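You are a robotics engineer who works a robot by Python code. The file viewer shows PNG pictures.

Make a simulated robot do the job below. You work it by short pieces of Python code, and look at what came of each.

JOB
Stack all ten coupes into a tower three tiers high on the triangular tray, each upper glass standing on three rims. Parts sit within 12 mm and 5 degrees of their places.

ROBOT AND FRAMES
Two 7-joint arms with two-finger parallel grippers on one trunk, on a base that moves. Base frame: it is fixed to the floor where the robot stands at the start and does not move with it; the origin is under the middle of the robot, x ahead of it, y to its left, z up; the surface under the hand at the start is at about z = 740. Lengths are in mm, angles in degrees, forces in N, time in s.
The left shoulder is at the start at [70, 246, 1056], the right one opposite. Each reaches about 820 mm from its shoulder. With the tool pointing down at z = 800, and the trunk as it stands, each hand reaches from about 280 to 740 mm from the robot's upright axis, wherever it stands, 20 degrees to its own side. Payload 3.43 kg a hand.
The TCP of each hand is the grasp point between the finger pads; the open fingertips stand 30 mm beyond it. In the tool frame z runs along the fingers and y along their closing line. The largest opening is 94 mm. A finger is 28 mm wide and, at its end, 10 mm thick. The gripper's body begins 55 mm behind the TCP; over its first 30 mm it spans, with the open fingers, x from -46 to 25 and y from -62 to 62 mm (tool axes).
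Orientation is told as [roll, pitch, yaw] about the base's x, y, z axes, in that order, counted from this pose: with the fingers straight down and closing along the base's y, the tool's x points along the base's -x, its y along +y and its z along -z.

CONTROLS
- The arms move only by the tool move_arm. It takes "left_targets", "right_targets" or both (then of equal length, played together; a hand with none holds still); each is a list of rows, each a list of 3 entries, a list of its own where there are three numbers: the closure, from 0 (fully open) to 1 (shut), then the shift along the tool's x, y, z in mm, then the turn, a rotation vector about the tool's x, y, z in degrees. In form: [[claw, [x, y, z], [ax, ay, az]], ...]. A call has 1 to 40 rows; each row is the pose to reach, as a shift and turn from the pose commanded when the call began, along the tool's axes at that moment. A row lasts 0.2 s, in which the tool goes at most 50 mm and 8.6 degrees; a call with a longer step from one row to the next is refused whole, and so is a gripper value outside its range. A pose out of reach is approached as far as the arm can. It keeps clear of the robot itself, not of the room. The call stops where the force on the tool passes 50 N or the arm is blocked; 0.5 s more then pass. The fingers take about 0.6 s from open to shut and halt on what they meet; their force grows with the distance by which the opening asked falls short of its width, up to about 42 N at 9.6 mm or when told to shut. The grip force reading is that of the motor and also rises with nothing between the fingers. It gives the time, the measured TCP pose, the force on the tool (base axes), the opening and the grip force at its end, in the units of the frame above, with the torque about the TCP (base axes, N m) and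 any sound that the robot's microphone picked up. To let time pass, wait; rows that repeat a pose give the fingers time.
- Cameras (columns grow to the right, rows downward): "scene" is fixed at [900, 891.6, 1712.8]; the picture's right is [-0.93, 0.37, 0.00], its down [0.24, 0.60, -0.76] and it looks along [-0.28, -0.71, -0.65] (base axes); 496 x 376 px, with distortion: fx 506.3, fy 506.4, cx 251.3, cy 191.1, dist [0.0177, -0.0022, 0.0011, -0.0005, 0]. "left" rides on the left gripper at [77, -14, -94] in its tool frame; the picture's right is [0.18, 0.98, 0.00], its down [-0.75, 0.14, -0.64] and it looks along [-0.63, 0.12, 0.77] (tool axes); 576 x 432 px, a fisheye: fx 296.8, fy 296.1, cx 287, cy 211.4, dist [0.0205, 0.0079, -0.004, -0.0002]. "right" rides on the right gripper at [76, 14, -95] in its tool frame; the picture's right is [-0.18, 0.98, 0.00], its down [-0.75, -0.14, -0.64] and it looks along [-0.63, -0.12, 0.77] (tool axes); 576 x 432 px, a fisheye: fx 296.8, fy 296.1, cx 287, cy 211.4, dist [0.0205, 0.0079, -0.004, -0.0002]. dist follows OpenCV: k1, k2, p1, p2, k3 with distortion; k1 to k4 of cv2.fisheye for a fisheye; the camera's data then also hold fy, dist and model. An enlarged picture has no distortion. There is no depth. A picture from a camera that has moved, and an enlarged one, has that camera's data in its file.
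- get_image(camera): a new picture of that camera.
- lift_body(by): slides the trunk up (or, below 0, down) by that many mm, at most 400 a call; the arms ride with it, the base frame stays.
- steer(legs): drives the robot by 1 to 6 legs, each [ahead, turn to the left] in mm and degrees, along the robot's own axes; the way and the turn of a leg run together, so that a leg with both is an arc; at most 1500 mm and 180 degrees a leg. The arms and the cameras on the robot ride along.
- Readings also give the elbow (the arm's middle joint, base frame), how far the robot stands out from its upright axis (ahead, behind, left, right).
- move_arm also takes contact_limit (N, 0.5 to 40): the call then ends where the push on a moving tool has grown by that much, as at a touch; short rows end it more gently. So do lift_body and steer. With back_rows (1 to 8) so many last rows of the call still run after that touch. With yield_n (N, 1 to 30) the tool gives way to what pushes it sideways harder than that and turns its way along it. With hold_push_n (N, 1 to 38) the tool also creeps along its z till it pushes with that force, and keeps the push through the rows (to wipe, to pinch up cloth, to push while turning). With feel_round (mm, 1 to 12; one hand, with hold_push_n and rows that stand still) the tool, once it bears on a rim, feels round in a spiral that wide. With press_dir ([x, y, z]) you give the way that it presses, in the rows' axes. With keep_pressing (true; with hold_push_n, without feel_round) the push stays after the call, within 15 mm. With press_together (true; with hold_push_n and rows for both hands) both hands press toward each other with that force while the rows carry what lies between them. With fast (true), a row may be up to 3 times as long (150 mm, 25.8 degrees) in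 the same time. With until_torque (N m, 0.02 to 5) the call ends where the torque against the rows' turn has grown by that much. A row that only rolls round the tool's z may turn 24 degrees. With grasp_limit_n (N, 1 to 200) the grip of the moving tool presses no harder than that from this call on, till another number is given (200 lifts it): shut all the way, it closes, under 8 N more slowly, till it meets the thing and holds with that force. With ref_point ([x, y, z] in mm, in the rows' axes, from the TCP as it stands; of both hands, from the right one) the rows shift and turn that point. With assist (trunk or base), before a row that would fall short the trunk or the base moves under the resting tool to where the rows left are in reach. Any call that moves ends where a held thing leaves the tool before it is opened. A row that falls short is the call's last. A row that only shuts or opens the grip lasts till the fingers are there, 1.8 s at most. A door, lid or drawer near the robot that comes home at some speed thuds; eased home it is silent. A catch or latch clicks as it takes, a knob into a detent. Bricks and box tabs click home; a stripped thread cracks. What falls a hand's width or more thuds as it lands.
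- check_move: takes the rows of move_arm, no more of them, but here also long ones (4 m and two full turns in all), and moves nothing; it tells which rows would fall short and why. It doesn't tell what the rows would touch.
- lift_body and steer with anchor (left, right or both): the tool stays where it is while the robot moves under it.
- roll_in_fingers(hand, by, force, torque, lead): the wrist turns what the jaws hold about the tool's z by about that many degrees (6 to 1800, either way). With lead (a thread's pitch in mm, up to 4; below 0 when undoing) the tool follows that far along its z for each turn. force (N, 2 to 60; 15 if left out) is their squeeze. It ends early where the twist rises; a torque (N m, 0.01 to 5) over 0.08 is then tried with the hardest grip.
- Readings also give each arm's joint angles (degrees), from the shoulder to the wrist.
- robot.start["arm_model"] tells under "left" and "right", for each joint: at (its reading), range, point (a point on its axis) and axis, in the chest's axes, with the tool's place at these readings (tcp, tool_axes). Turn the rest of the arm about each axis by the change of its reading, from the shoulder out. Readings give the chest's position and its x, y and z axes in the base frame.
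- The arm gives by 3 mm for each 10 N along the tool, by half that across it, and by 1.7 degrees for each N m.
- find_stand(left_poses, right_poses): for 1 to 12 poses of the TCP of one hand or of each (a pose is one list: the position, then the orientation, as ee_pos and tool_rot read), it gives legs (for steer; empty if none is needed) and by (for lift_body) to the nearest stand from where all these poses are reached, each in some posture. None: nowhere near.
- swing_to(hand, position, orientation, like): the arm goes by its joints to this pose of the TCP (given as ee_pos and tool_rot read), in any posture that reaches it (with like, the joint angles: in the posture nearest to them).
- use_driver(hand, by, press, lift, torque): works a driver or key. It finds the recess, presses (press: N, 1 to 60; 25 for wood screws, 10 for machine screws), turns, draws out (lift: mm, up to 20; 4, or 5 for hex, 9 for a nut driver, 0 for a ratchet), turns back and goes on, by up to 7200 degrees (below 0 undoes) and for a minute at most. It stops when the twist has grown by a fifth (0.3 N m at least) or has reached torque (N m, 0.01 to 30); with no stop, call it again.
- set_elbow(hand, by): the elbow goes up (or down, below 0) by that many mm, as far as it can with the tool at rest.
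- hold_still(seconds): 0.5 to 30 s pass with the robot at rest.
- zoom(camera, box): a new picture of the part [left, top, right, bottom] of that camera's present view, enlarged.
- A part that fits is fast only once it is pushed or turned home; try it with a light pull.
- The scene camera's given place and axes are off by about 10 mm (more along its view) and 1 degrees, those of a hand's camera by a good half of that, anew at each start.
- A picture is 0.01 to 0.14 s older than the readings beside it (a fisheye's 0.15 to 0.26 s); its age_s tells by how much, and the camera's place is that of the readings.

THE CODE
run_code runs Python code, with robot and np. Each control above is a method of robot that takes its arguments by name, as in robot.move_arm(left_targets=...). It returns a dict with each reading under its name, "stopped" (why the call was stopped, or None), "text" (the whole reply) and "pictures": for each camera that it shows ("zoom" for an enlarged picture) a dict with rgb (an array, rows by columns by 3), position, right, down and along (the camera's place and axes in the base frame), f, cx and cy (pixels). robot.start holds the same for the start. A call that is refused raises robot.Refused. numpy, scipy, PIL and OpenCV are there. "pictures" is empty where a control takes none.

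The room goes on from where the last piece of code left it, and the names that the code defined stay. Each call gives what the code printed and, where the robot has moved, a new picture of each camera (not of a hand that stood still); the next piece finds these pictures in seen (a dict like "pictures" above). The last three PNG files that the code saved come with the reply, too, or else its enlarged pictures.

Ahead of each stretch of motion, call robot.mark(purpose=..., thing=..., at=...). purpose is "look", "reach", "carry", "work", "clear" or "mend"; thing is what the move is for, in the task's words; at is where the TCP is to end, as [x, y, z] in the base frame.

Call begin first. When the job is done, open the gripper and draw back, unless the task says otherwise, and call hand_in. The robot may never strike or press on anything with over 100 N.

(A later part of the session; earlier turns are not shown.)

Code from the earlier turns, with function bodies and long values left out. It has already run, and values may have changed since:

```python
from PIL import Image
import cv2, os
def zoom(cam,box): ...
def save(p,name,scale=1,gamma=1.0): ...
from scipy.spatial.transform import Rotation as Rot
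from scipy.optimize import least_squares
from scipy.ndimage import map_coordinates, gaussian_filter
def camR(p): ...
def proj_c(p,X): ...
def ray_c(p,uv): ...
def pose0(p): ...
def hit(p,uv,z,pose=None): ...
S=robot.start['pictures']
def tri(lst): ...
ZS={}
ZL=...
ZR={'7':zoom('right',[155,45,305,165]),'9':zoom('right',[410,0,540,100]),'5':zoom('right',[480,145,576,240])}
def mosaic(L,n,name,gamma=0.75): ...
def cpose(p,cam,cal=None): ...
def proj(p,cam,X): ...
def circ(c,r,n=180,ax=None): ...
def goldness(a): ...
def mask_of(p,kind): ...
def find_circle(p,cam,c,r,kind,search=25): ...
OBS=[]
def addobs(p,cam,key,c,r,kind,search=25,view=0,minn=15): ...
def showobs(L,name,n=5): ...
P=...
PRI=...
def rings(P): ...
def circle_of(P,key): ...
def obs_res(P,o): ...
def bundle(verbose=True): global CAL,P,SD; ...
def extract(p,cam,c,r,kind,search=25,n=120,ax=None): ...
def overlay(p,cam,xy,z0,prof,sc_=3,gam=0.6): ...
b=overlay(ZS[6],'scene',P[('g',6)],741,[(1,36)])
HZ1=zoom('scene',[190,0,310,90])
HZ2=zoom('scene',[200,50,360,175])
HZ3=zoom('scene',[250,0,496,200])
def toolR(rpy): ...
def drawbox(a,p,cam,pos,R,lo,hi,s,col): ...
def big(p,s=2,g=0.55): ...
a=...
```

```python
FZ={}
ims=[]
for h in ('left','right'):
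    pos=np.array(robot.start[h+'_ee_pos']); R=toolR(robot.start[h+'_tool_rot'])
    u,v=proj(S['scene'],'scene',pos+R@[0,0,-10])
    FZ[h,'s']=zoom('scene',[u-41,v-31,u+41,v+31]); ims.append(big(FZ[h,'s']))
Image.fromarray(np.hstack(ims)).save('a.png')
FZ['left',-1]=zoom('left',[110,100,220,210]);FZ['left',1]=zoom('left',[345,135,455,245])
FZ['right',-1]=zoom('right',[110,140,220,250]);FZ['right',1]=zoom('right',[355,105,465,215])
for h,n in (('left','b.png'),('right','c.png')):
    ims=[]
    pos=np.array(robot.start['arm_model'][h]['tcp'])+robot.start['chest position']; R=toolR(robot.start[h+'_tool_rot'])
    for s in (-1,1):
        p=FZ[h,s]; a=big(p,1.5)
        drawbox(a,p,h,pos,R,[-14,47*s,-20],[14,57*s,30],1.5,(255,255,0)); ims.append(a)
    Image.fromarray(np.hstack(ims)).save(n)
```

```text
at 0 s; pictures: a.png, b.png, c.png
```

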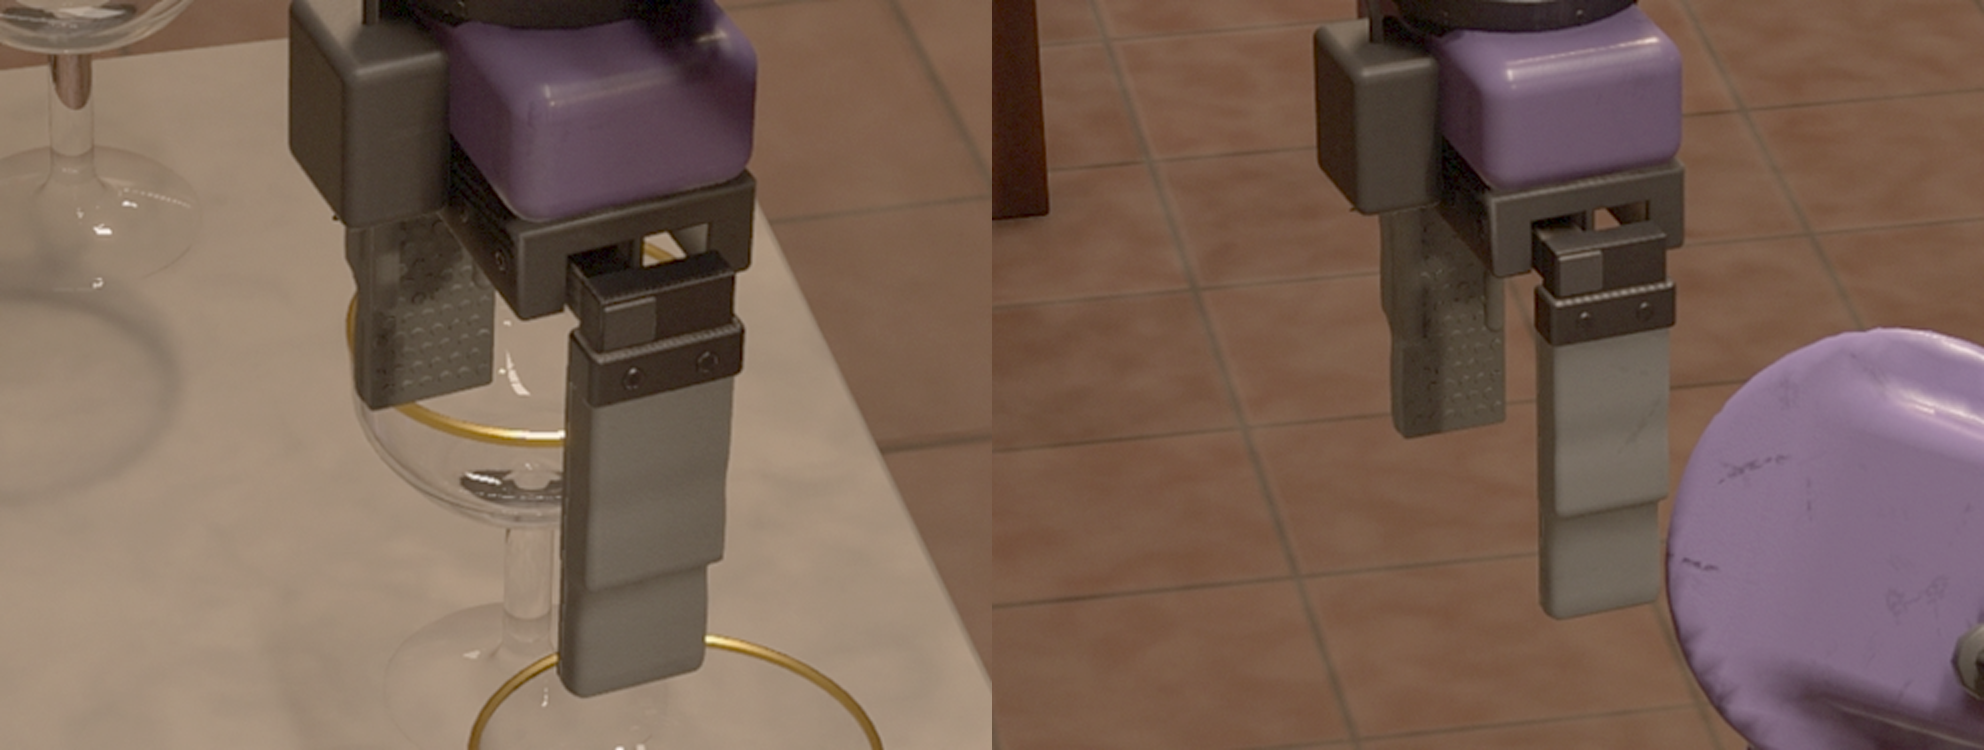

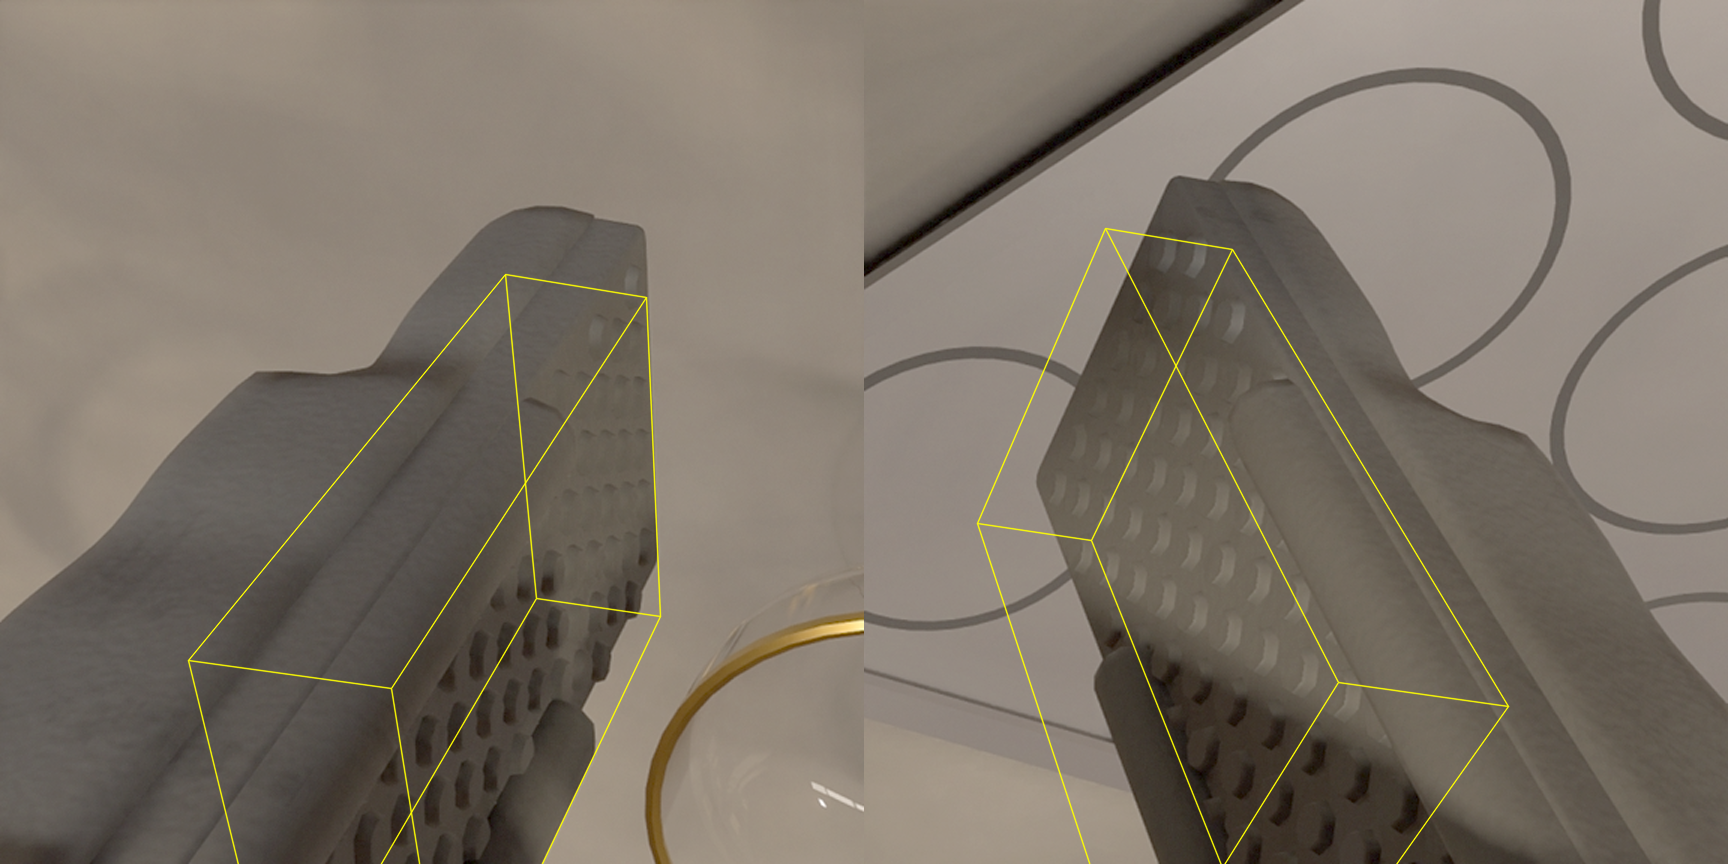

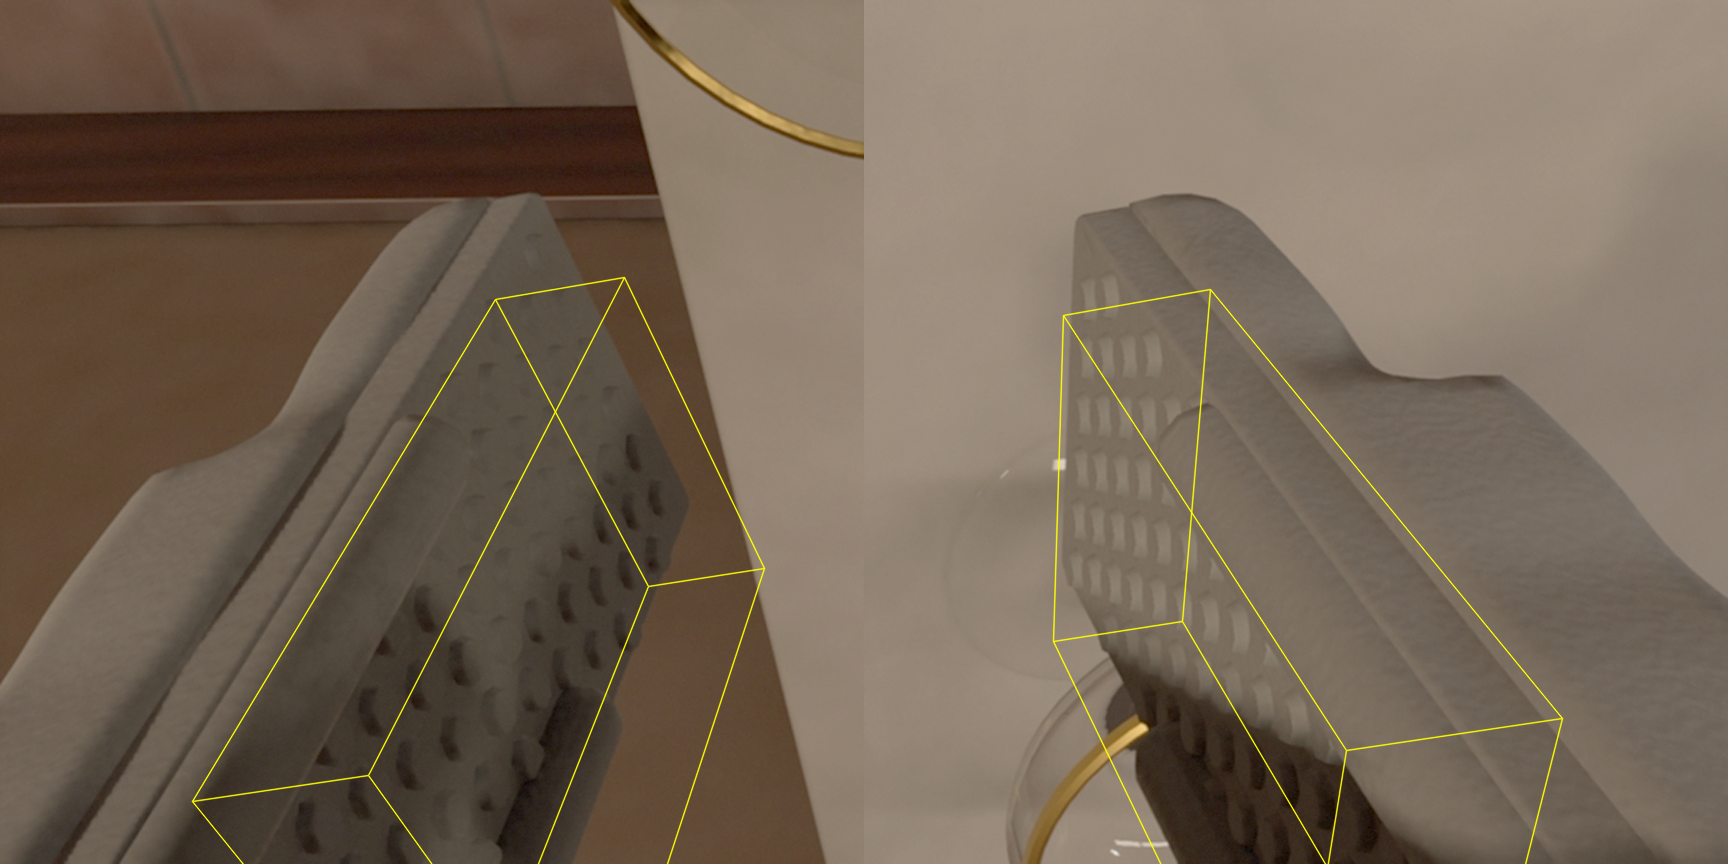

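```python
P['tip']=np.array([14.,47.3,30]); PRI['tip']=(np.array([14,47.3,30]),np.array([.3,.6,.6]))
T0={h:(np.array(robot.start['arm_model'][h]['tcp'])+[0,0,1056.1],np.array(robot.start['arm_model'][h]['tool_axes']).T) for h in ('left','right')}
LM=[]
def lm(p,cam,h,sx,sy,uv,s,sig): LM.append((p,cam,h,sx,sy,ray_c(p,(np.array(uv)+.5)/s-.5)[0],sig))
for h,L in (('left',[(1,-1,(645,226)),(-1,-1,(658,562)),(1,1,(309,174)),(-1,1,(171,480))]),('right',[(1,-1,(538,191)),(-1,-1,(691,503)),(1,1,(211,215)),(-1,1,(197,562))])):
    for sx,sy,uv in L: lm(FZ[h,sy],h,h,sx,sy,uv,1.5,0.35)
for h,L in (('left',[(-1,-1,(372,410)),(1,-1,(493,383)),(-1,1,(557,680))]),('right',[(-1,-1,(414,439)),(1,-1,(513,420)),(-1,1,(547,602))])):
    for sx,sy,uv in L: lm(FZ[h,'s'],'scene',h,sx,sy,uv,2,0.9)
def lmres(Q):
    out=[]
    for p,cam,h,sx,sy,d,sig in LM:
        X=T0[h][0]+T0[h][1]@(Q['tip']*[sx,sy,1]); o,R=cpose(p,cam,Q); out.append(np.cross((X-o)@R,d)/sig)
    return np.concatenate(out)
EXTRA=[lmres]; bundle(); print(lmres(P).reshape(-1,3))
```

```text
its 2 cost 151.5
scene [ 7.05  0.7  27.14 -0.02 -0.19 -0.13] +- [1.58 0.82 2.58 0.02 0.06 0.05]
left [-1.35  7.66  4.45  0.41 -0.02  0.25] +- [0.27 0.47 0.76 0.08 0.08 0.08]
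right [ 0.58  4.17 12.27  0.66  0.57  0.23] +- [0.28 0.47 0.76 0.09 0.08 0.08]
rimr [45.14] +- [0.08]
ringr [37.46] +- [0.07]
zg [851.03] +- [0.77]
zt [744.11] +- [0.86]
tray [595.46 205.63 -69.87  96.07] +- [0.73 0.87 0.07 0.18]
('g', 0) [815.27 258.2 ] +- [1.03 1.02]
('g', 1) [841.77  67.42] +- [0.94 0.8 ]
('g', 2) [ 782.58 -134.06] +- [0.75 0.64]
('g', 3) [ 722.2  -318.87] +- [0.63 0.64]
('g', 4) [ 671.28 -530.54] +- [0.65 0.85]
('g', 5) [605.46 -70.31] +- [0.51 0.52]
('g', 6) [ 578.68 -304.2 ] +- [0.42 0.51]
('g', 7) [ 405.31 -488.36] +- [0.45 0.65]
('g', 8) [412.16 -77.81] +- [0.38 0.48]
('g', 9) [ 373.53 -243.19] +- [0.34 0.43]
('v', 'left', 0) [ 0.14 -0.11 -0.04 -0.    0.02 -0.01] +- [0.46 0.5  0.48 0.07 0.07 0.07]
('v', 'right', 0) [-0.03  0.09 -0.01  0.02  0.02  0.02] +- [0.47 0.53 0.47 0.07 0.07 0.07]
tip [13.77 47.77 30.01] +- [0.13 0.22 0.59]
[('s', ('g', 0), 0.11), ('s', ('g', 1), 0.12), ('s', ('g', 2), 0.12), ('s', ('g', 3), 0.18), ('s', ('g', 4), 0.16), ('s', ('g', 5), 0.15), ('s', ('g', 6), 0.17), ('s', ('g', 7), 0.2), ('s', ('g', 8), 0.16), ('s', ('g', 9), 0.23), ('s', ('r', 0), 0.07), ('s', ('r', 1), 0.05), ('s', ('r', 2), 0.06), ('s', ('r', 3), 0.06), ('s', ('r', 4), 0.06), ('s', ('r', 5), 0.05), ('l', ('g', 5), 0.15), ('l', ('g', 8), 0.06), ('l', ('g', 6), 0.17), ('r', ('g', 7), 0.1), ('r', ('g', 9), 0.1), ('r', ('g', 5), 0.19), ('l', ('g', 9), 0.24), ('l', ('r', 0), 0.05), ('l', ('r', 1), 0.03), ('l', ('r', 2), 0.06), ('l', ('r', 4), 0.04), ('l', ('r', 5), 0.05), ('r', ('r', 0), 0.03), ('r', ('g', 8), 0.14)]
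[[633.64 101.47]
 [559.91 163.05]
 [486.17 224.64]
 [650.11 196.12]
 [576.37 257.7 ]
 [666.57 290.77]]
[[ 0.08  0.04  0.04]
 [-0.08  0.03 -0.02]
 [-0.01 -0.15 -0.03]
 [ 0.1  -0.02 -0.03]
 [-0.17 -0.08 -0.08]
 [-0.23 -0.06 -0.07]
 [-0.12  0.18  0.1 ]
 [ 0.67  0.05 -0.22]
 [ 0.34  0.14  0.01]
 [ 0.04 -0.16 -0.02]
 [-1.29 -0.1   0.05]
 [ 0.01  0.54  0.14]
 [ 0.25 -0.19 -0.04]
 [ 0.82 -0.12 -0.01]]
at 0 s; pictures: none, as the robot has not moved
```

```python
AM={h:{k:np.array(v,float) for k,v in robot.start['arm_model'][h].items()} for h in ('left','right')}
def rodr(a,t):
    K=np.array([[0,-a[2],a[1]],[a[2],0,-a[0]],[-a[1],a[0],0]]); return np.eye(3)+np.sin(t)*K+(1-np.cos(t))*K@K
def fk(h,q,cz=1056.1):
    m=AM[h]; R=np.eye(3); t=np.array([0,0,cz]); pts=[];axs=[]
    for i in range(7):
        a=m['axis'][i]/np.linalg.norm(m['axis'][i]); p=m['point'][i]
        pts.append(R@p+t); axs.append(R@a)
        Ri=rodr(a,np.radians(q[i]-m['at'][i])); t=t+R@(p-Ri@p); R=R@Ri
    return R@m['tcp']+t,R@m['tool_axes'].T,np.array(pts),np.array(axs)
def sideR(psi,th=20):
    p,t=np.radians(psi),np.radians(th)
    z=np.array([np.cos(t)*np.cos(p),np.cos(t)*np.sin(p),-np.sin(t)]); x=np.array([np.sin(t)*np.cos(p),np.sin(t)*np.sin(p),np.cos(t)])
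    return np.c_[x,np.cross(z,x),z]
DG=12.;HG=37.
def gpose(xy,z0,psi,back=0,up=0):
    R=sideR(psi); return np.r_[xy[:2],z0+HG+up]-R[:,2]*(DG+back),R
def jac(h,q,cz):
    p,R,pts,ax=fk(h,q,cz); return p,R,np.vstack([np.cross(ax,p-pts).T/300,ax.T]),pts
def ik(h,pos,Rt,q0,cz=1056.1,it=80,mid=0.05):
    q=np.array(q0,float); lo,hi=AM[h]['range'].T
    for k in range(it):
        p,R,J,_=jac(h,q,cz); e=np.r_[(pos-p)/300,Rot.from_matrix(Rt@R.T).as_rotvec()]
        Jp=J.T@np.linalg.inv(J@J.T+1e-3*np.eye(6)); dq=Jp@e
        if k<it-5:
            u=(q-(lo+hi)/2)/((hi-lo)/2); dq+=(np.eye(7)-Jp@J)@(-mid*u**3)
        dq*=min(1,0.3/(np.abs(dq).max()+1e-9)); q=np.clip(q+np.degrees(dq),lo+1,hi-1)
    return q,np.linalg.norm(e)*300
def sols(h,pos,R,cz=1056.1,n=25):
    lo,hi=AM[h]['range'].T; out=[]
    for i in range(n):
        q,e=ik(h,pos,R,lo+(hi-lo)*np.random.rand(7),cz,120,0.3)
        if e<1 and all(np.abs(q-o).max()>20 for o in out): out.append(q)
    return out
for h,xy,psi in (('left',P[('g',0)],0),('left',P[('g',0)],-25),('left',rings(P)[5],-10),('right',P[('g',9)],40),('right',P[('g',6)],0),('right',rings(P)[0],40)):
    print(h,xy,psi)
    for q in sols(h,*gpose(xy,740,psi)): print('   ',q.round(0),fk(h,q)[2][3].round(0))
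def rel(c,t): return [ (c[1].T@(t[0]-c[0])).tolist(), np.degrees(Rot.from_matrix(c[1].T@t[1]).as_rotvec()).tolist()]
r=robot.check_move(left_targets=[[0.5]+rel(T0['left'],gpose(P[('g',0)],740,-10,100))]); print(r)
```

```text
left [815.27 258.2 ] 0
    [73. 27. 80. 48. -9. 25. 95.] [329. 350. 974.]
left [815.27 258.2 ] -25
    [ 80.  22.  53.  31.  56. -24.  70.] [340. 333. 989.]
    [  84.    0.  -31.   31.  -59.   47. -128.] [ 355.  263. 1001.]
    [  80.   -4.  -52.   31.  -44.   51. -123.] [353. 247. 988.]
    [ 61.  23. 122.  31. 122.  25. -81.] [320. 335. 936.]
    [  62.   -6. -118.   31. -147.  -53.  107.] [333. 243. 932.]
left [666.57 290.77] -10
    [ 106.  -19.  -30.   95.  -33.   71. -161.] [ 344.  165. 1109.]
    [ 72.  61.  78.  95. -28.  31. 101.] [ 228.  484. 1000.]
    [101.  50.  39.  95. 161. -39. -30.] [ 270.  457. 1072.]
right [ 373.53 -243.19] 40
    [127.  34. -21. 137. -98.  85. 137.] [ 273. -418. 1175.]
    [140.  56. -24. 137. 113. -60.  -6.] [ 188. -494. 1154.]
    [ 100.  111.   34.  137. -152.    9. -164.] [ -15. -522. 1017.]
    [ 90. 107.  42. 137.  58. -13.  -0.] [   4. -529. 1035.]
    [102. 113.  32. 137.  23.  -8.  29.] [ -20. -520. 1012.]
    [  45.  101.   82.  137. -110.   24.  154.] [  48. -536. 1072.]
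    [ 104.  -16.  -31.  137. -160. -150.   70.] [ 350. -181. 1099.]
right [ 578.68 -304.2 ] 0
    [ 80.  70.  64. 115. -35.  55.  98.] [ 190. -509. 1022.]
right [633.64 101.47] 40
    [ 70.  17.  81.  79. -14.  29.  81.] [ 337. -300.  953.]
{'stopped': None, 'text': 'every row is in reach', 'every row is in reach': '', 'pictures': {}}
at 0 s; pictures: scene
```

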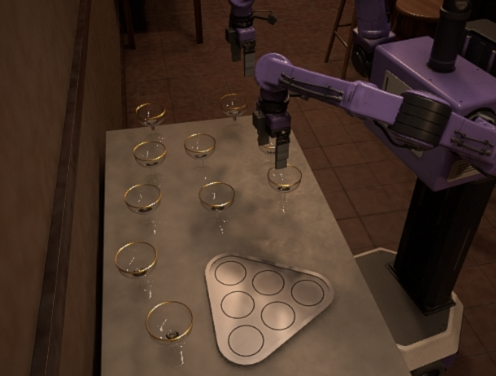

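```python
def gxy(i): return P[('g',i)]
def chk(h,poses,c=None):
    c=c or CMD[h]
    return robot.check_move(**{h+'_targets':[[0.5]+rel(c,t) for t in poses]})['text']
CMD={h:(T0[h][0].copy(),toolR([0,0,0])) for h in T0}
def yawdown(a,th): return sideR(a,th)
RGc=rings(P)
for sgn in (1,-1):
    pre=[(np.array([520,60,990.]),sideR(sgn*120,75)),(np.array([600,170,950.]),sideR(sgn*60,55)),gpose(gxy(0),740,5,90,20)]
    seq=pre+[gpose(gxy(0),740,5),gpose(RGc[5],744,5,0,25),gpose(RGc[5],744,5,90),gpose(gxy(1),740,-10,90),gpose(gxy(1),740,-10),gpose(RGc[3],744,0),gpose(RGc[3],744,0,90),gpose(gxy(8),740,-45,90),gpose(gxy(8),740,-45)]
    print(sgn,chk('left',seq))
for q4 in (2,10,15,20,30,40,130,144):
    pts=fk('left',[90,0,0,q4,0,0,0])[2]; print(q4,np.linalg.norm(pts[5]-pts[1]))
print(sideR(180,90))
```

```text
1 left hand would fall short: row 1, 2, 3, 4, 5, 6, 7, 8 (row 1: joint 7 at its end (1 is at the shoulder); short by 71.0 mm and 41.0 degrees; another posture of the arm reaches the last pose; with assist the robot looks for a place from which the rows are in reach)
-1 left hand would fall short: row 3, 7, 8, 9, 10, 11, 12 (row 3: joint 7 at its end (1 is at the shoulder); short by 131.0 mm and 206.0 degrees; another posture of the arm reaches the last pose; with assist the robot looks for a place from which the rows are in reach)
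2 624.9800457258658
10 626.838407363447
15 626.4569314544927
20 624.8890411512995
30 618.2084278980822
40 606.8482193742035
130 319.9806774990216
144 252.77284220178637
[[-1.  0. -0.]
 [ 0.  1.  0.]
 [ 0.  0. -1.]]
at 0 s; pictures: scene
```

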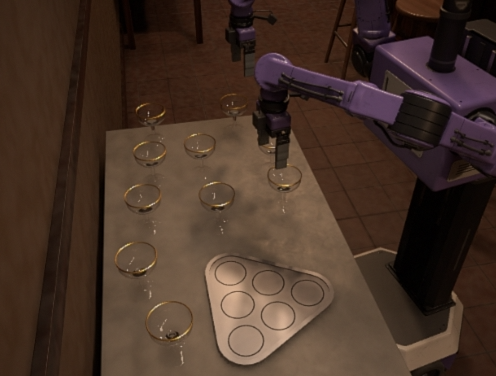

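```python
def turnpath(c,t,sgn,n=24,zpow=1.0):
    # tool axis swings along the great circle; roll about it in the given sense
    z0,z1=c[1][:,2],t[1][:,2]; ax=np.cross(z0,z1); ang=np.arctan2(np.linalg.norm(ax),z0@z1); ax/=np.linalg.norm(ax)
    M=(rodr(ax,ang)@c[1]).T@t[1]; roll=np.arctan2(M[1,0],M[0,0])
    if roll*sgn<0: roll+=sgn*2*np.pi
    out=[]
    for s in np.arange(1,n+1)/n:
        p=c[0]+(t[0]-c[0])*s; p[2]=c[0][2]+(t[0][2]-c[0][2])*s**zpow
        out.append((p,rodr(ax,ang*s)@c[1]@rodr(np.array([0,0,1.]),roll*s)))
    return out
def sim(h,poses,q,cz=1056.1,every=1,mid=0.02):
    qs=[]
    for i,(p,R) in enumerate(poses):
        q,e=ik(h,p,R,q,cz,15,mid); qs.append(q)
        if every and (i%every==0 or i==len(poses)-1): print(i,p.round(0),q.round(0),round(e,1),'elb',fk(h,q,cz)[2][3].round(0))
    return qs
tp=turnpath(CMD['left'],gpose(gxy(0),740,8,110,30),-1,26,2)
qs=sim('left',tp,AM['left']['at'],every=2)
seq=tp+[gpose(gxy(0),740,8),gpose(RGc[5],744,5,0,25),gpose(RGc[5],744,5,90),gpose(gxy(1),740,-5,90),gpose(gxy(1),740,-5),gpose(RGc[3],744,0),gpose(RGc[3],744,0,90),gpose(gxy(8),740,-45,90),gpose(gxy(8),740,-45)]
print(chk('left',seq))
```

```text
0 [479. -24. 991.] [ 123.   11.   72.   85.   90.   99. -136.] 0.0 elb [ 318.  273. 1206.]
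2 [497.  -3. 989.] [ 123.   14.   71.   89.   86.   96. -120.] 0.0 elb [ 315.  290. 1206.]
4 [515.  19. 986.] [ 124.   17.   70.   92.   81.   93. -103.] 0.0 elb [ 313.  307. 1205.]
6 [533.  40. 981.] [123.  21.  69.  95.  75.  90. -87.] 0.0 elb [ 310.  323. 1201.]
8 [550.  61. 974.] [123.  24.  67.  97.  69.  87. -70.] 0.0 elb [ 308.  339. 1195.]
10 [568.  82. 966.] [121.  27.  66. 100.  62.  84. -53.] 0.0 elb [ 307.  355. 1186.]
12 [586. 104. 956.] [119.  30.  65. 102.  54.  82. -35.] 0.0 elb [ 306.  370. 1174.]
14 [604. 125. 944.] [116.  34.  65. 103.  45.  79. -18.] 0.0 elb [ 305.  385. 1158.]
16 [622. 146. 930.] [113.  37.  65. 104.  36.  77.  -1.] 0.0 elb [ 304.  398. 1139.]
18 [639. 168. 915.] [108.  40.  66. 103.  26.  74.  17.] 0.0 elb [ 302.  411. 1118.]
20 [657. 189. 898.] [102.  42.  67. 102.  16.  71.  35.] 0.0 elb [ 300.  421. 1093.]
22 [675. 210. 880.] [95. 44. 69. 99.  6. 68. 53.] 0.0 elb [ 297.  428. 1067.]
24 [693. 232. 859.] [88. 45. 73. 95. -5. 64. 73.] 0.0 elb [ 294.  432. 1040.]
25 [702. 242. 849.] [ 84.  45.  75.  92. -11.  61.  83.] 0.0 elb [ 292.  432. 1026.]
left hand would fall short: row 31 (row 31: the arm is stretched; short by 15.0 mm and 0.0 degrees; another posture of the arm reaches the last pose; with assist the robot looks for a place from which the rows are in reach)
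at 0 s; pictures: scene
```

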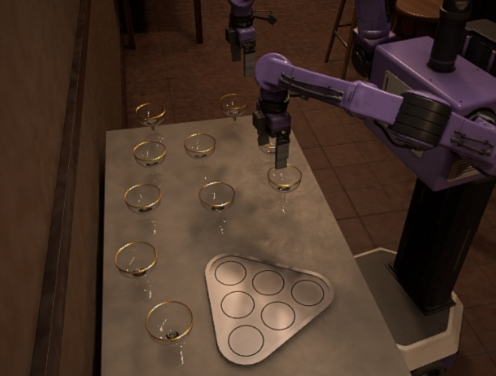

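```python
LOG=[]; LAST=robot.start
def resample(c,dense,v=42,w=8.0,ramp=2.5):
    Ps=[c]+list(dense)
    L=np.r_[0,np.cumsum([max(np.linalg.norm(b[0]-a[0])/v,np.degrees(Rot.from_matrix(a[1].T@b[1]).magnitude())/w,1e-6) for a,b in zip(Ps,Ps[1:])])]
    n=1
    while True:
        k=np.arange(n)+.5; sp=np.minimum(1,np.minimum(k,n-k)/ramp)
        if sp.sum()>=L[-1]: break
        n+=1
    out=[]
    for s in np.cumsum(sp)/sp.sum()*L[-1]:
        i=min(np.searchsorted(L,s,'right')-1,len(Ps)-2); f=(s-L[i])/(L[i+1]-L[i]); a,b=Ps[i],Ps[i+1]
        out.append((a[0]+(b[0]-a[0])*f,a[1]@Rot.from_rotvec(Rot.from_matrix(a[1].T@b[1]).as_rotvec()*f).as_matrix()))
    return out
CLAW={'left':0.,'right':0.}
def report(h,r):
    p=np.array(r[h+'_ee_pos']); R=toolR(r[h+'_tool_rot'])
    print(h,'t',r['time_s'],'stop',r['stopped'],'pos',p,'err',p-CMD[h][0],'rerr',np.degrees(Rot.from_matrix(R@CMD[h][1].T).as_rotvec()),'F',r[h+'_wrist_force'],'gap',r[h+'_finger_gap'],r[h+'_grip_force'])
    print('   q',r[h+'_joint angles'],'elbow',r[h+'_elbow'],'chest',r['chest position'],[l for l in r['text'].split('\n') if not l.startswith(('left_','right_','time_s','trunk','robot x','stands','chest'))])
def go(h,poses,claw=None,**kw):
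    global LAST
    n=len(poses); c0=CLAW[h]
    cl=[c0]*n if claw is None else (list(claw) if hasattr(claw,'__len__') else [claw]*n)
    r=robot.move_arm(**{h+'_targets':[[float(c)]+rel(CMD[h],t) for c,t in zip(cl,poses)]},**kw)
    CMD[h]=(poses[-1][0].copy(),poses[-1][1].copy()); CLAW[h]=cl[-1]; LAST=r
    LOG.append((h,CMD[h],r)); report(h,r); return r
tgt=gpose(gxy(0),740,8,110,100)
rows=resample(CMD['left'],turnpath(CMD['left'],tgt,-1,60,2))
print(len(rows),chk('left',rows))
robot.mark(purpose='reach',thing='first coupe, behind the tray',at=gpose(gxy(0),740,8)[0].tolist())
r=go('left',rows,0.45)
print(r['pictures'].keys())
```

```text
28 every row is in reach
left t 6.0 stop None pos [701.3 241.3 917. ] err [-0.44 -0.94 -1.73] rerr [ 0.08  0.21 -0.22] F [-0.3, -0.5, -0.8] gap 51.3 0.0
   q [94.7, 47.4, 72.6, 96.6, -0.8, 63.2, 76.1] elbow [287.9, 440.2, 1067.0] chest [0.1, 0.2, 1056.1] ["left joints allow a turn about the tool's z of: [270.0, -140.0]"]
dict_keys([])
at 6 s; pictures: scene, left
```

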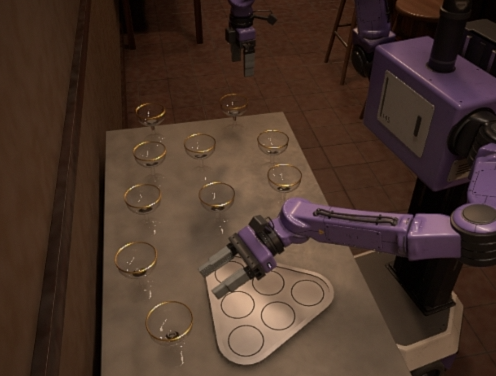

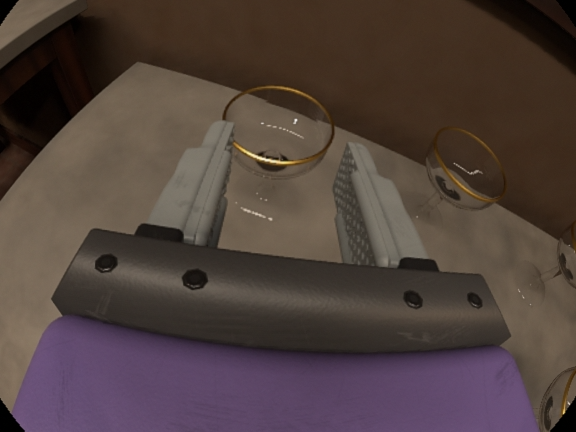

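```python
VIEW=0
def zoom_on(cam,c,r,full=None,m=6):
    full=full or robot.get_image(camera=cam)['pictures'][cam]
    U=proj(full,cam,circ(c,r+m,36)); H,W=full['rgb'].shape[:2]
    lo=U.min(0); hi=U.max(0)
    if cam=='scene':
        ce=(lo+hi)/2; half=np.maximum((hi-lo)/2,[41.5,31.5]); ce=np.clip(ce,half,np.array([W,H])-half); lo,hi=ce-half,ce+half
    lo=np.maximum(lo,0); hi=np.minimum(hi,[W,H])
    if (hi-lo).min()<20: return None
    return zoom(cam,[lo[0],lo[1],hi[0],hi[1]])
def observe(cam,keys,search=4):
    global VIEW
    VIEW+=1; full=robot.get_image(camera=cam)['pictures'][cam]; n0=len(OBS)
    for k in keys:
        c,r=circle_of(P,k); p=zoom_on(cam,c,r,full)
        if p is None: print(k,'not in view'); continue
        res=addobs(p,cam,k,c,r,'ring' if k[0]=='r' else 'rim',search,VIEW,25)
        print(cam,k,res, np.sqrt(np.mean(obs_res(P,OBS[-1])**2)).round(2) if res else '')
    return OBS[n0:]
def mountinfo(h,r):
    p=robot.get_image(camera=h)['pictures'][h]; o,Rc=pose0(p)
    R=toolR(r[h+'_tool_rot']); M0=T0[h][1].T@camR(S[h]); m0=T0[h][1].T@(S[h]['position']-T0[h][0])
    Rt=Rc@M0.T; pt=o-Rt@m0
    print('cam-derived tcp',pt,'vs cmd',pt-CMD[h][0],np.degrees(Rot.from_matrix(Rt@CMD[h][1].T).as_rotvec()),'vs reading',pt-r[h+'_ee_pos'],np.degrees(Rot.from_matrix(Rt@R.T).as_rotvec()))
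    return pt,Rt
mountinfo('left',r); print(fk('left',r['left_joint angles'])[0])
L=observe('left',[('g',0),('g',1)])+observe('scene',[('g',9),('g',8)])
bundle(); showobs(L,'a.png',4)
```

```text
cam-derived tcp [698.96 242.22 917.48] vs cmd [-2.79 -0.02 -1.25] [ 0.17  0.16 -0.17] vs reading [-2.34  0.92  0.48] [ 0.09 -0.05  0.05]
[700.68 241.32 918.97]
left ('g', 0) (87, 2.6) 1.14
left ('g', 1) (114, 3.0) 0.61
scene ('g', 9) (81, 2.4) 0.23
scene ('g', 8) (78, 2.4) 0.14
its 3 cost 215.3
scene [ 7.14  1.8  24.67 -0.03 -0.19 -0.12] +- [1.18 0.7  1.58 0.02 0.04 0.04]
left [-0.81  7.08  5.14  0.38 -0.2   0.38] +- [0.23 0.37 0.63 0.06 0.06 0.06]
right [ 0.54  3.68 12.78  0.65  0.58  0.24] +- [0.27 0.4  0.65 0.09 0.08 0.08]
rimr [45.22] +- [0.06]
ringr [37.53] +- [0.05]
zg [849.98] +- [0.65]
zt [742.85] +- [0.74]
tray [595.75 206.84 -69.88  96.26] +- [0.54 0.5  0.05 0.13]
('g', 0) [815.98 259.46] +- [0.74 0.57]
('g', 1) [842.52  68.28] +- [0.66 0.49]
('g', 2) [ 783.16 -133.58] +- [0.53 0.48]
('g', 3) [ 722.62 -318.73] +- [0.45 0.56]
('g', 4) [ 671.56 -530.77] +- [0.5  0.77]
('g', 5) [605.7  -69.66] +- [0.39 0.36]
('g', 6) [ 578.82 -303.99] +- [0.35 0.47]
('g', 7) [ 405.11 -488.45] +- [0.41 0.61]
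('g', 8) [412.01 -77.13] +- [0.33 0.36]
('g', 9) [ 373.35 -242.93] +- [0.33 0.41]
('v', 'left', 0) [0.09 0.09 0.28 0.05 0.05 0.19] +- [0.39 0.4  0.41 0.06 0.06 0.05]
('v', 'right', 0) [-0.28  0.08  0.03  0.02  0.03  0.01] +- [0.46 0.51 0.45 0.07 0.07 0.07]
tip [13.76 47.74 30.74] +- [0.13 0.2  0.48]
('v', 'left', 1) [ 0.82 -0.82  0.17  0.19  0.05 -0.06] +- [0.51 0.51 0.44 0.06 0.06 0.06]
[('s', ('g', 0), 0.11), ('s', ('g', 1), 0.12), ('s', ('g', 2), 0.12), ('s', ('g', 3), 0.17), ('s', ('g', 4), 0.16), ('s', ('g', 5), 0.15), ('s', ('g', 6), 0.17), ('s', ('g', 7), 0.2), ('s', ('g', 8), 0.17), ('s', ('g', 9), 0.23), ('s', ('r', 0), 0.07), ('s', ('r', 1), 0.05), ('s', ('r', 2), 0.06), ('s', ('r', 3), 0.06), ('s', ('r', 4), 0.06), ('s', ('r', 5), 0.05), ('l', ('g', 5), 0.15), ('l', ('g', 8), 0.07), ('l', ('g', 6), 0.17), ('r', ('g', 7), 0.09), ('r', ('g', 9), 0.1), ('r', ('g', 5), 0.19), ('l', ('g', 9), 0.26), ('l', ('r', 0), 0.05), ('l', ('r', 1), 0.03), ('l', ('r', 2), 0.06), ('l', ('r', 4), 0.04), ('l', ('r', 5), 0.05), ('r', ('r', 0), 0.04), ('r', ('g', 8), 0.16), ('l', ('g', 0), 0.16), ('l', ('g', 1), 0.19), ('s', ('g', 9), 0.18), ('s', ('g', 8), 0.13)]
[[633.98 102.47]
 [560.11 164.19]
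 [486.24 225.91]
 [650.5  197.3 ]
 [576.63 259.03]
 [667.02 292.14]]
at 6 s; pictures: none, as the robot has not moved
```

```python
robot.mark(purpose='reach',thing='first coupe, behind the tray',at=gpose(gxy(0),739.5,8)[0].tolist())
r=robot.lift_body(by=-90,anchor='right'); LAST=r
CMD['left']=(CMD['left'][0]+[0,0,-90],CMD['left'][1]); LOG.append(('left',CMD['left'],r))
report('left',r); report('right',r); mountinfo('left',r); mountinfo('right',r)
print(fk('left',r['left_joint angles'],r['chest position'][2])[0])
```

```text
left t 7.9 stop None pos [701.7 241.6 829.6] err [-0.04 -0.64  0.87] rerr [ 0.24  0.03 -0.04] F [-0.5, 0.1, -0.1] gap 51.3 0.0
   q [93.8, 47.5, 73.7, 96.4, -1.1, 63.3, 75.4] elbow [288.5, 441.9, 970.3] chest [0.2, 0.6, 966.7] []
right t 7.9 stop None pos [ 395.  -434.8 1021.7] err [ 0.2 -0.9 -0.6] rerr [0.  0.  0.1] F [-0.6, -0.1, 0.0] gap 94.0 0.1
   q [169.7, -10.3, -40.8, 99.8, 43.4, -95.0, -13.9] elbow [145.0, -211.9, 1245.0] chest [0.2, 0.6, 966.7] []
cam-derived tcp [697.97 242.12 828.48] vs cmd [-3.78 -0.13 -0.25] [ 0.19  0.16 -0.11] vs reading [-3.73  0.52 -1.12] [-0.05  0.12 -0.07]
cam-derived tcp [ 396.59 -435.16 1024.28] vs cmd [ 1.79 -1.26  1.98] [-0.06 -0.14 -0.05] vs reading [ 1.59 -0.36  2.58] [-0.06 -0.14 -0.15]
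[701.46 241.76 829.52]
at 8 s; pictures: scene, left
```

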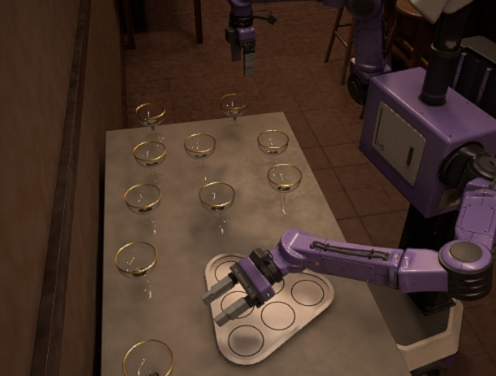

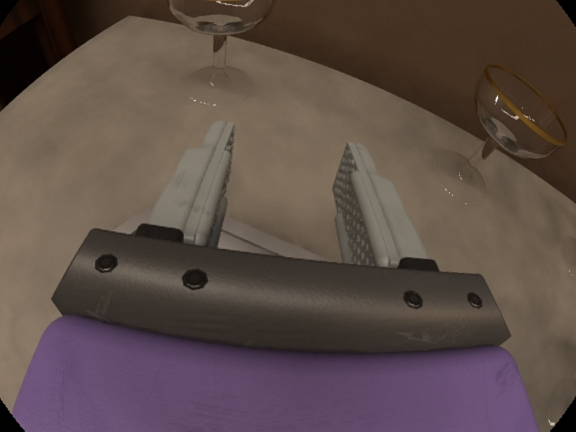

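```python
def fitrim(L,c0,free_z=False,tilt=False,r=None):
    # L: list of (picture, cam, uv)
    r=r or P['rimr'][0]; c0=np.array(c0,float)
    D=[(cpose(p,cam)[0],ray_c(p,uv)@cpose(p,cam)[1].T) for p,cam,uv in L]
    def f(x):
        c=c0+[x[0],x[1],x[2]*free_z]; nz=np.array([np.radians(x[3])*tilt,np.radians(x[4])*tilt,1.]); nz/=np.linalg.norm(nz); out=[]
        for o,d in D:
            X=o+d*(((c-o)@nz)/(d@nz))[:,None]; e=X-c; rr=np.linalg.norm(e,axis=1); e/=rr[:,None]
            n=np.cross(np.cross(nz,e),d); n/=np.linalg.norm(n,axis=1,keepdims=True); out.append((rr-r)*np.abs((n*e).sum(1)))
        return np.r_[np.concatenate(out),x*1e-3]
    s=least_squares(f,np.zeros(5),loss='soft_l1',f_scale=0.3); x=s.x
    return c0+[x[0],x[1],x[2]*free_z],x[3:]*tilt,np.sqrt(np.mean(s.fun**2))
def rimpts(cam,c,search=8,full=None):
    p=zoom_on(cam,np.array(c,float),P['rimr'][0],full,6+search/2)
    if p is None: return None,cam,np.zeros((0,2))
    return p,cam,extract(p,cam,c,P['rimr'][0],'rim',search)
def survey(ids):
    full=robot.get_image(camera='scene')['pictures']['scene']
    for i in ids:
        c=np.r_[gxy(i),P['zg']]; o=rimpts('scene',c,8,full)
        if len(o[2])<25: print(i,'NOT FOUND',len(o[2])); continue
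        cc,_,e=fitrim([o],c); print('g',i,(cc-c)[:2],len(o[2]),round(e,2))
def survey_rings(ids):
    full=robot.get_image(camera='scene')['pictures']['scene']
    for i in ids:
        c,rr=circle_of(P,('r',i)); p=zoom_on('scene',c,rr,full); uv=extract(p,'scene',c,rr,'ring',6)
        if len(uv)<25: print('ring',i,'not seen'); continue
        cc,_,e=fitrim([(p,'scene',uv)],c,r=rr); print('ring',i,(cc-c)[:2],len(uv),round(e,2))
survey(range(1,10)); survey_rings([2,4,5])
c=hit(seen['scene'],[[148,360]],P['zg'][0],cpose(seen['scene'],'scene'))[0]; print(c)
o=rimpts('scene',c,15); print(len(o[2]),fitrim([o],c),fitrim([o],c,tilt=True))
save(o[0],'a.png',2,.7); save(zoom('left',[140,0,300,130]),'b.png',1.5,.7)
```

```text
g 1 [ 0.06 -0.06] 79 0.12
g 2 [ 0.09 -0.04] 83 0.12
g 3 [ 0.05 -0.18] 76 0.18
g 4 [ 0.31 -0.36] 38 0.17
g 5 [-0.04 -0.17] 86 0.13
g 6 [ 0.01 -0.33] 85 0.15
g 7 [ 0.11 -0.06] 71 0.15
g 8 [-0.03 -0.04] 81 0.13
g 9 [ 0.05 -0.11] 84 0.17
ring 2 [0.09 0.16] 120 0.04
ring 4 [0.11 0.12] 120 0.03
ring 5 [0.11 0.07] 109 0.03
[874.65 329.74 849.98]
61 (array([874.99, 333.4 , 849.98]), array([0., 0.]), np.float64(0.07746259880989653)) (array([874.97, 333.31, 849.98]), array([-0.14, -0.18]), np.float64(0.07556565406606322))
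at 8 s; pictures: a.png, b.png
```

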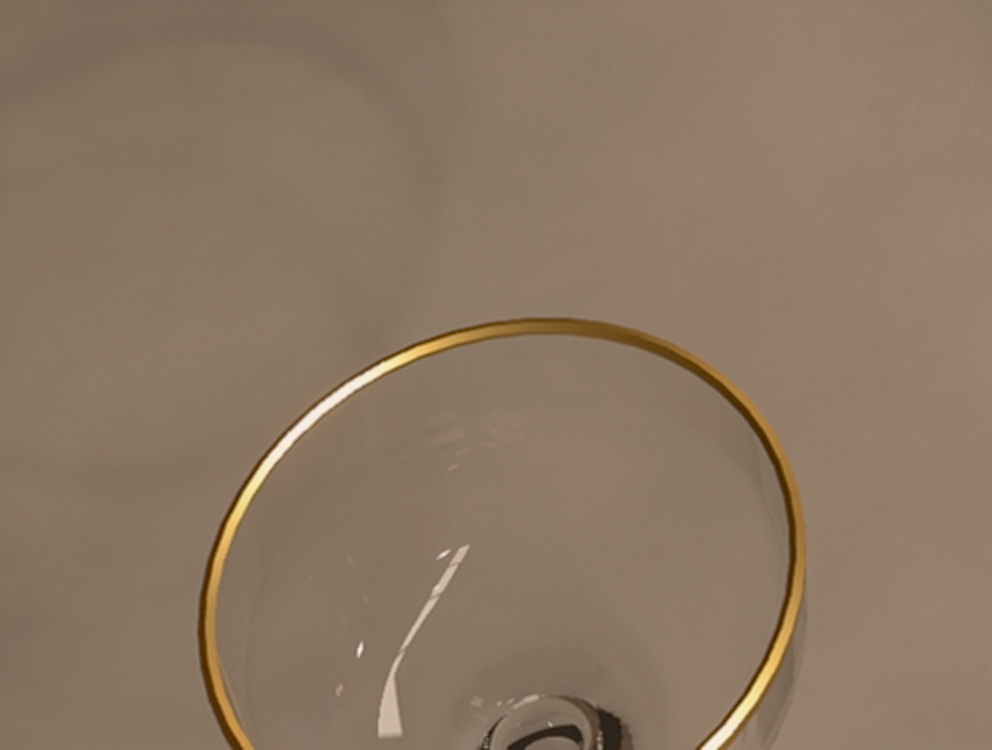

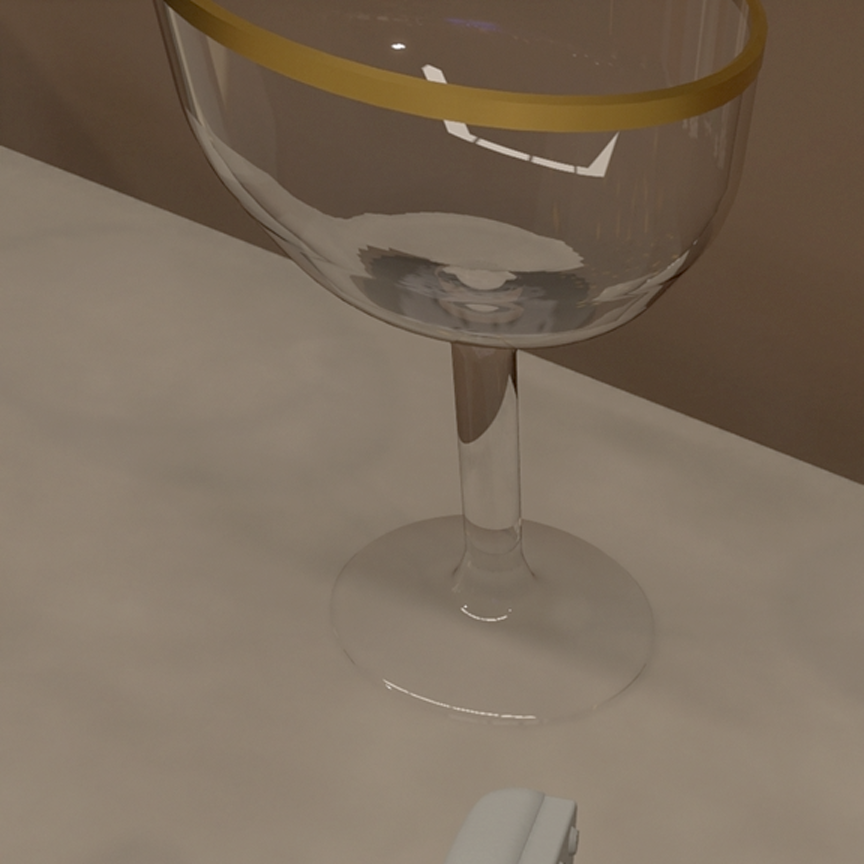

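```python
MOUNT={h:(T0[h][1].T@(S[h]['position']-T0[h][0]),T0[h][1].T@camR(S[h])) for h in T0}
def est_tcp(h,r,cmd):
    f=fk(h,r[h+'_joint angles'],r['chest position'][2])
    p=0.35*cmd[0]+0.35*np.array(r[h+'_ee_pos'])+0.3*f[0]
    R=Rot.from_matrix([cmd[1],toolR(r[h+'_tool_rot']),f[1]]).mean([.2,.45,.35]).as_matrix(); return p,R
def fixpose(p,h,T):
    R=T[1]@MOUNT[h][1]; p['position']=T[0]+T[1]@MOUNT[h][0]; p['right'],p['down'],p['along']=R.T; p['tcp']=T; return p
for o in OBS:
    if o['cam']=='left' and o['view']==1: fixpose(o['p'],'left',est_tcp('left',LOG[0][2],LOG[0][1]))
def zoom(cam,box):
    p=robot.zoom(camera=cam,box=[float(b) for b in box])['pictures']['zoom']
    return p if cam=='scene' else fixpose(dict(p),cam,est_tcp(cam,LAST,CMD[cam]))
for o in OBS:
    if o['key']==('g',0): o['key']=('g',10)
P[('g',10)]=P[('g',0)].copy(); P[('g',0)]=np.array([875,333.4])
L=observe('scene',[('g',0)])+observe('left',[('g',1)]); bundle()
DG=15.
robot.mark(purpose='reach',thing='first coupe, at its new place',at=gpose(gxy(0),739.5,6)[0].tolist())
r=robot.lift_body(by=-40,anchor='right'); LAST=r
CMD['left']=(CMD['left'][0]+[0,0,-40],CMD['left'][1]); LOG.append(('left',CMD['left'],r))
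report('left',r); report('right',r)
print(chk('left',[gpose(gxy(0),739.5,7,80,-20),gpose(gxy(0),739.5,7)]))
```

```text
scene ('g', 0) (62, 2.0) 0.09
left ('g', 1) (108, 3.2) 0.35
its 3 cost 230.2
scene [ 5.38  1.3  23.63 -0.04 -0.13 -0.07] +- [1.14 0.66 1.38 0.02 0.04 0.04]
left [-0.82  7.44  4.47  0.37 -0.23  0.45] +- [0.23 0.34 0.61 0.06 0.06 0.06]
right [ 0.62  3.98 12.23  0.65  0.54  0.29] +- [0.27 0.38 0.63 0.09 0.08 0.08]
rimr [45.24] +- [0.05]
ringr [37.55] +- [0.05]
zg [850.39] +- [0.59]
zt [743.21] +- [0.67]
tray [596.55 206.7  -69.96  96.32] +- [0.52 0.42 0.05 0.11]
('g', 0) [876.1  332.91] +- [0.8  0.55]
('g', 1) [843.28  67.67] +- [0.62 0.43]
('g', 2) [ 783.6 -134.2] +- [0.49 0.46]
('g', 3) [ 722.78 -319.34] +- [0.42 0.55]
('g', 4) [ 671.41 -531.4 ] +- [0.47 0.75]
('g', 5) [606.12 -69.98] +- [0.38 0.34]
('g', 6) [ 578.91 -304.39] +- [0.33 0.46]
('g', 7) [ 404.88 -488.67] +- [0.4  0.59]
('g', 8) [412.32 -77.19] +- [0.33 0.34]
('g', 9) [ 373.43 -243.  ] +- [0.32 0.4 ]
('v', 'left', 0) [0.55 0.1  0.05 0.03 0.05 0.19] +- [0.38 0.39 0.39 0.06 0.06 0.05]
('v', 'right', 0) [-0.36 -0.09 -0.05  0.02  0.03  0.  ] +- [0.45 0.5  0.45 0.07 0.07 0.07]
tip [13.79 47.83 30.29] +- [0.12 0.2  0.44]
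('v', 'left', 1) [ 0.18 -0.62 -0.33  0.24  0.09 -0.08] +- [0.44 0.44 0.4  0.05 0.06 0.06]
('g', 10) [816.97 259.  ] +- [0.7  0.47]
('v', 'left', 4) [-0.01  0.2   0.62 -0.04 -0.02  0.01] +- [0.47 0.47 0.43 0.06 0.06 0.07]
[('s', ('g', 10), 0.11), ('s', ('g', 1), 0.12), ('s', ('g', 2), 0.12), ('s', ('g', 3), 0.17), ('s', ('g', 4), 0.16), ('s', ('g', 5), 0.15), ('s', ('g', 6), 0.17), ('s', ('g', 7), 0.2), ('s', ('g', 8), 0.17), ('s', ('g', 9), 0.23), ('s', ('r', 0), 0.07), ('s', ('r', 1), 0.05), ('s', ('r', 2), 0.06), ('s', ('r', 3), 0.06), ('s', ('r', 4), 0.06), ('s', ('r', 5), 0.05), ('l', ('g', 5), 0.15), ('l', ('g', 8), 0.07), ('l', ('g', 6), 0.17), ('r', ('g', 7), 0.09), ('r', ('g', 9), 0.11), ('r', ('g', 5), 0.19), ('l', ('g', 9), 0.27), ('l', ('r', 0), 0.05), ('l', ('r', 1), 0.03), ('l', ('r', 2), 0.06), ('l', ('r', 4), 0.04), ('l', ('r', 5), 0.05), ('r', ('r', 0), 0.04), ('r', ('g', 8), 0.16), ('l', ('g', 10), 0.16), ('l', ('g', 1), 0.19), ('s', ('g', 9), 0.18), ('s', ('g', 8), 0.13), ('s', ('g', 0), 0.08), ('l', ('g', 1), 0.16)]
[[634.66 102.21]
 [560.83 164.07]
 [487.   225.93]
 [651.32 197.08]
 [577.49 258.94]
 [667.97 291.95]]
left t 9.2 stop None pos [699.8 241.5 788.6] err [-1.94 -0.74 -0.13] rerr [ 0.24  0.03 -0.04] F [0.7, 0.0, -0.1] gap 51.3 0.1
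   q [94.1, 47.5, 73.5, 96.5, -0.9, 63.3, 75.4] elbow [290.8, 441.7, 933.1] chest [0.2, 1.0, 925.8] []
right t 9.2 stop None pos [ 394.8 -434.  1021.3] err [ 0.  -0.1 -1. ] rerr [0.  0.  0.1] F [0.0, 0.0, -0.2] gap 94.0 0.1
   q [169.6, -10.8, -42.9, 93.3, 47.9, -104.4, -10.1] elbow [144.0, -214.5, 1202.9] chest [0.2, 1.0, 925.8] []
every row is in reach
at 9 s; pictures: scene, left, 080_zoom.png, 082_zoom.png
```

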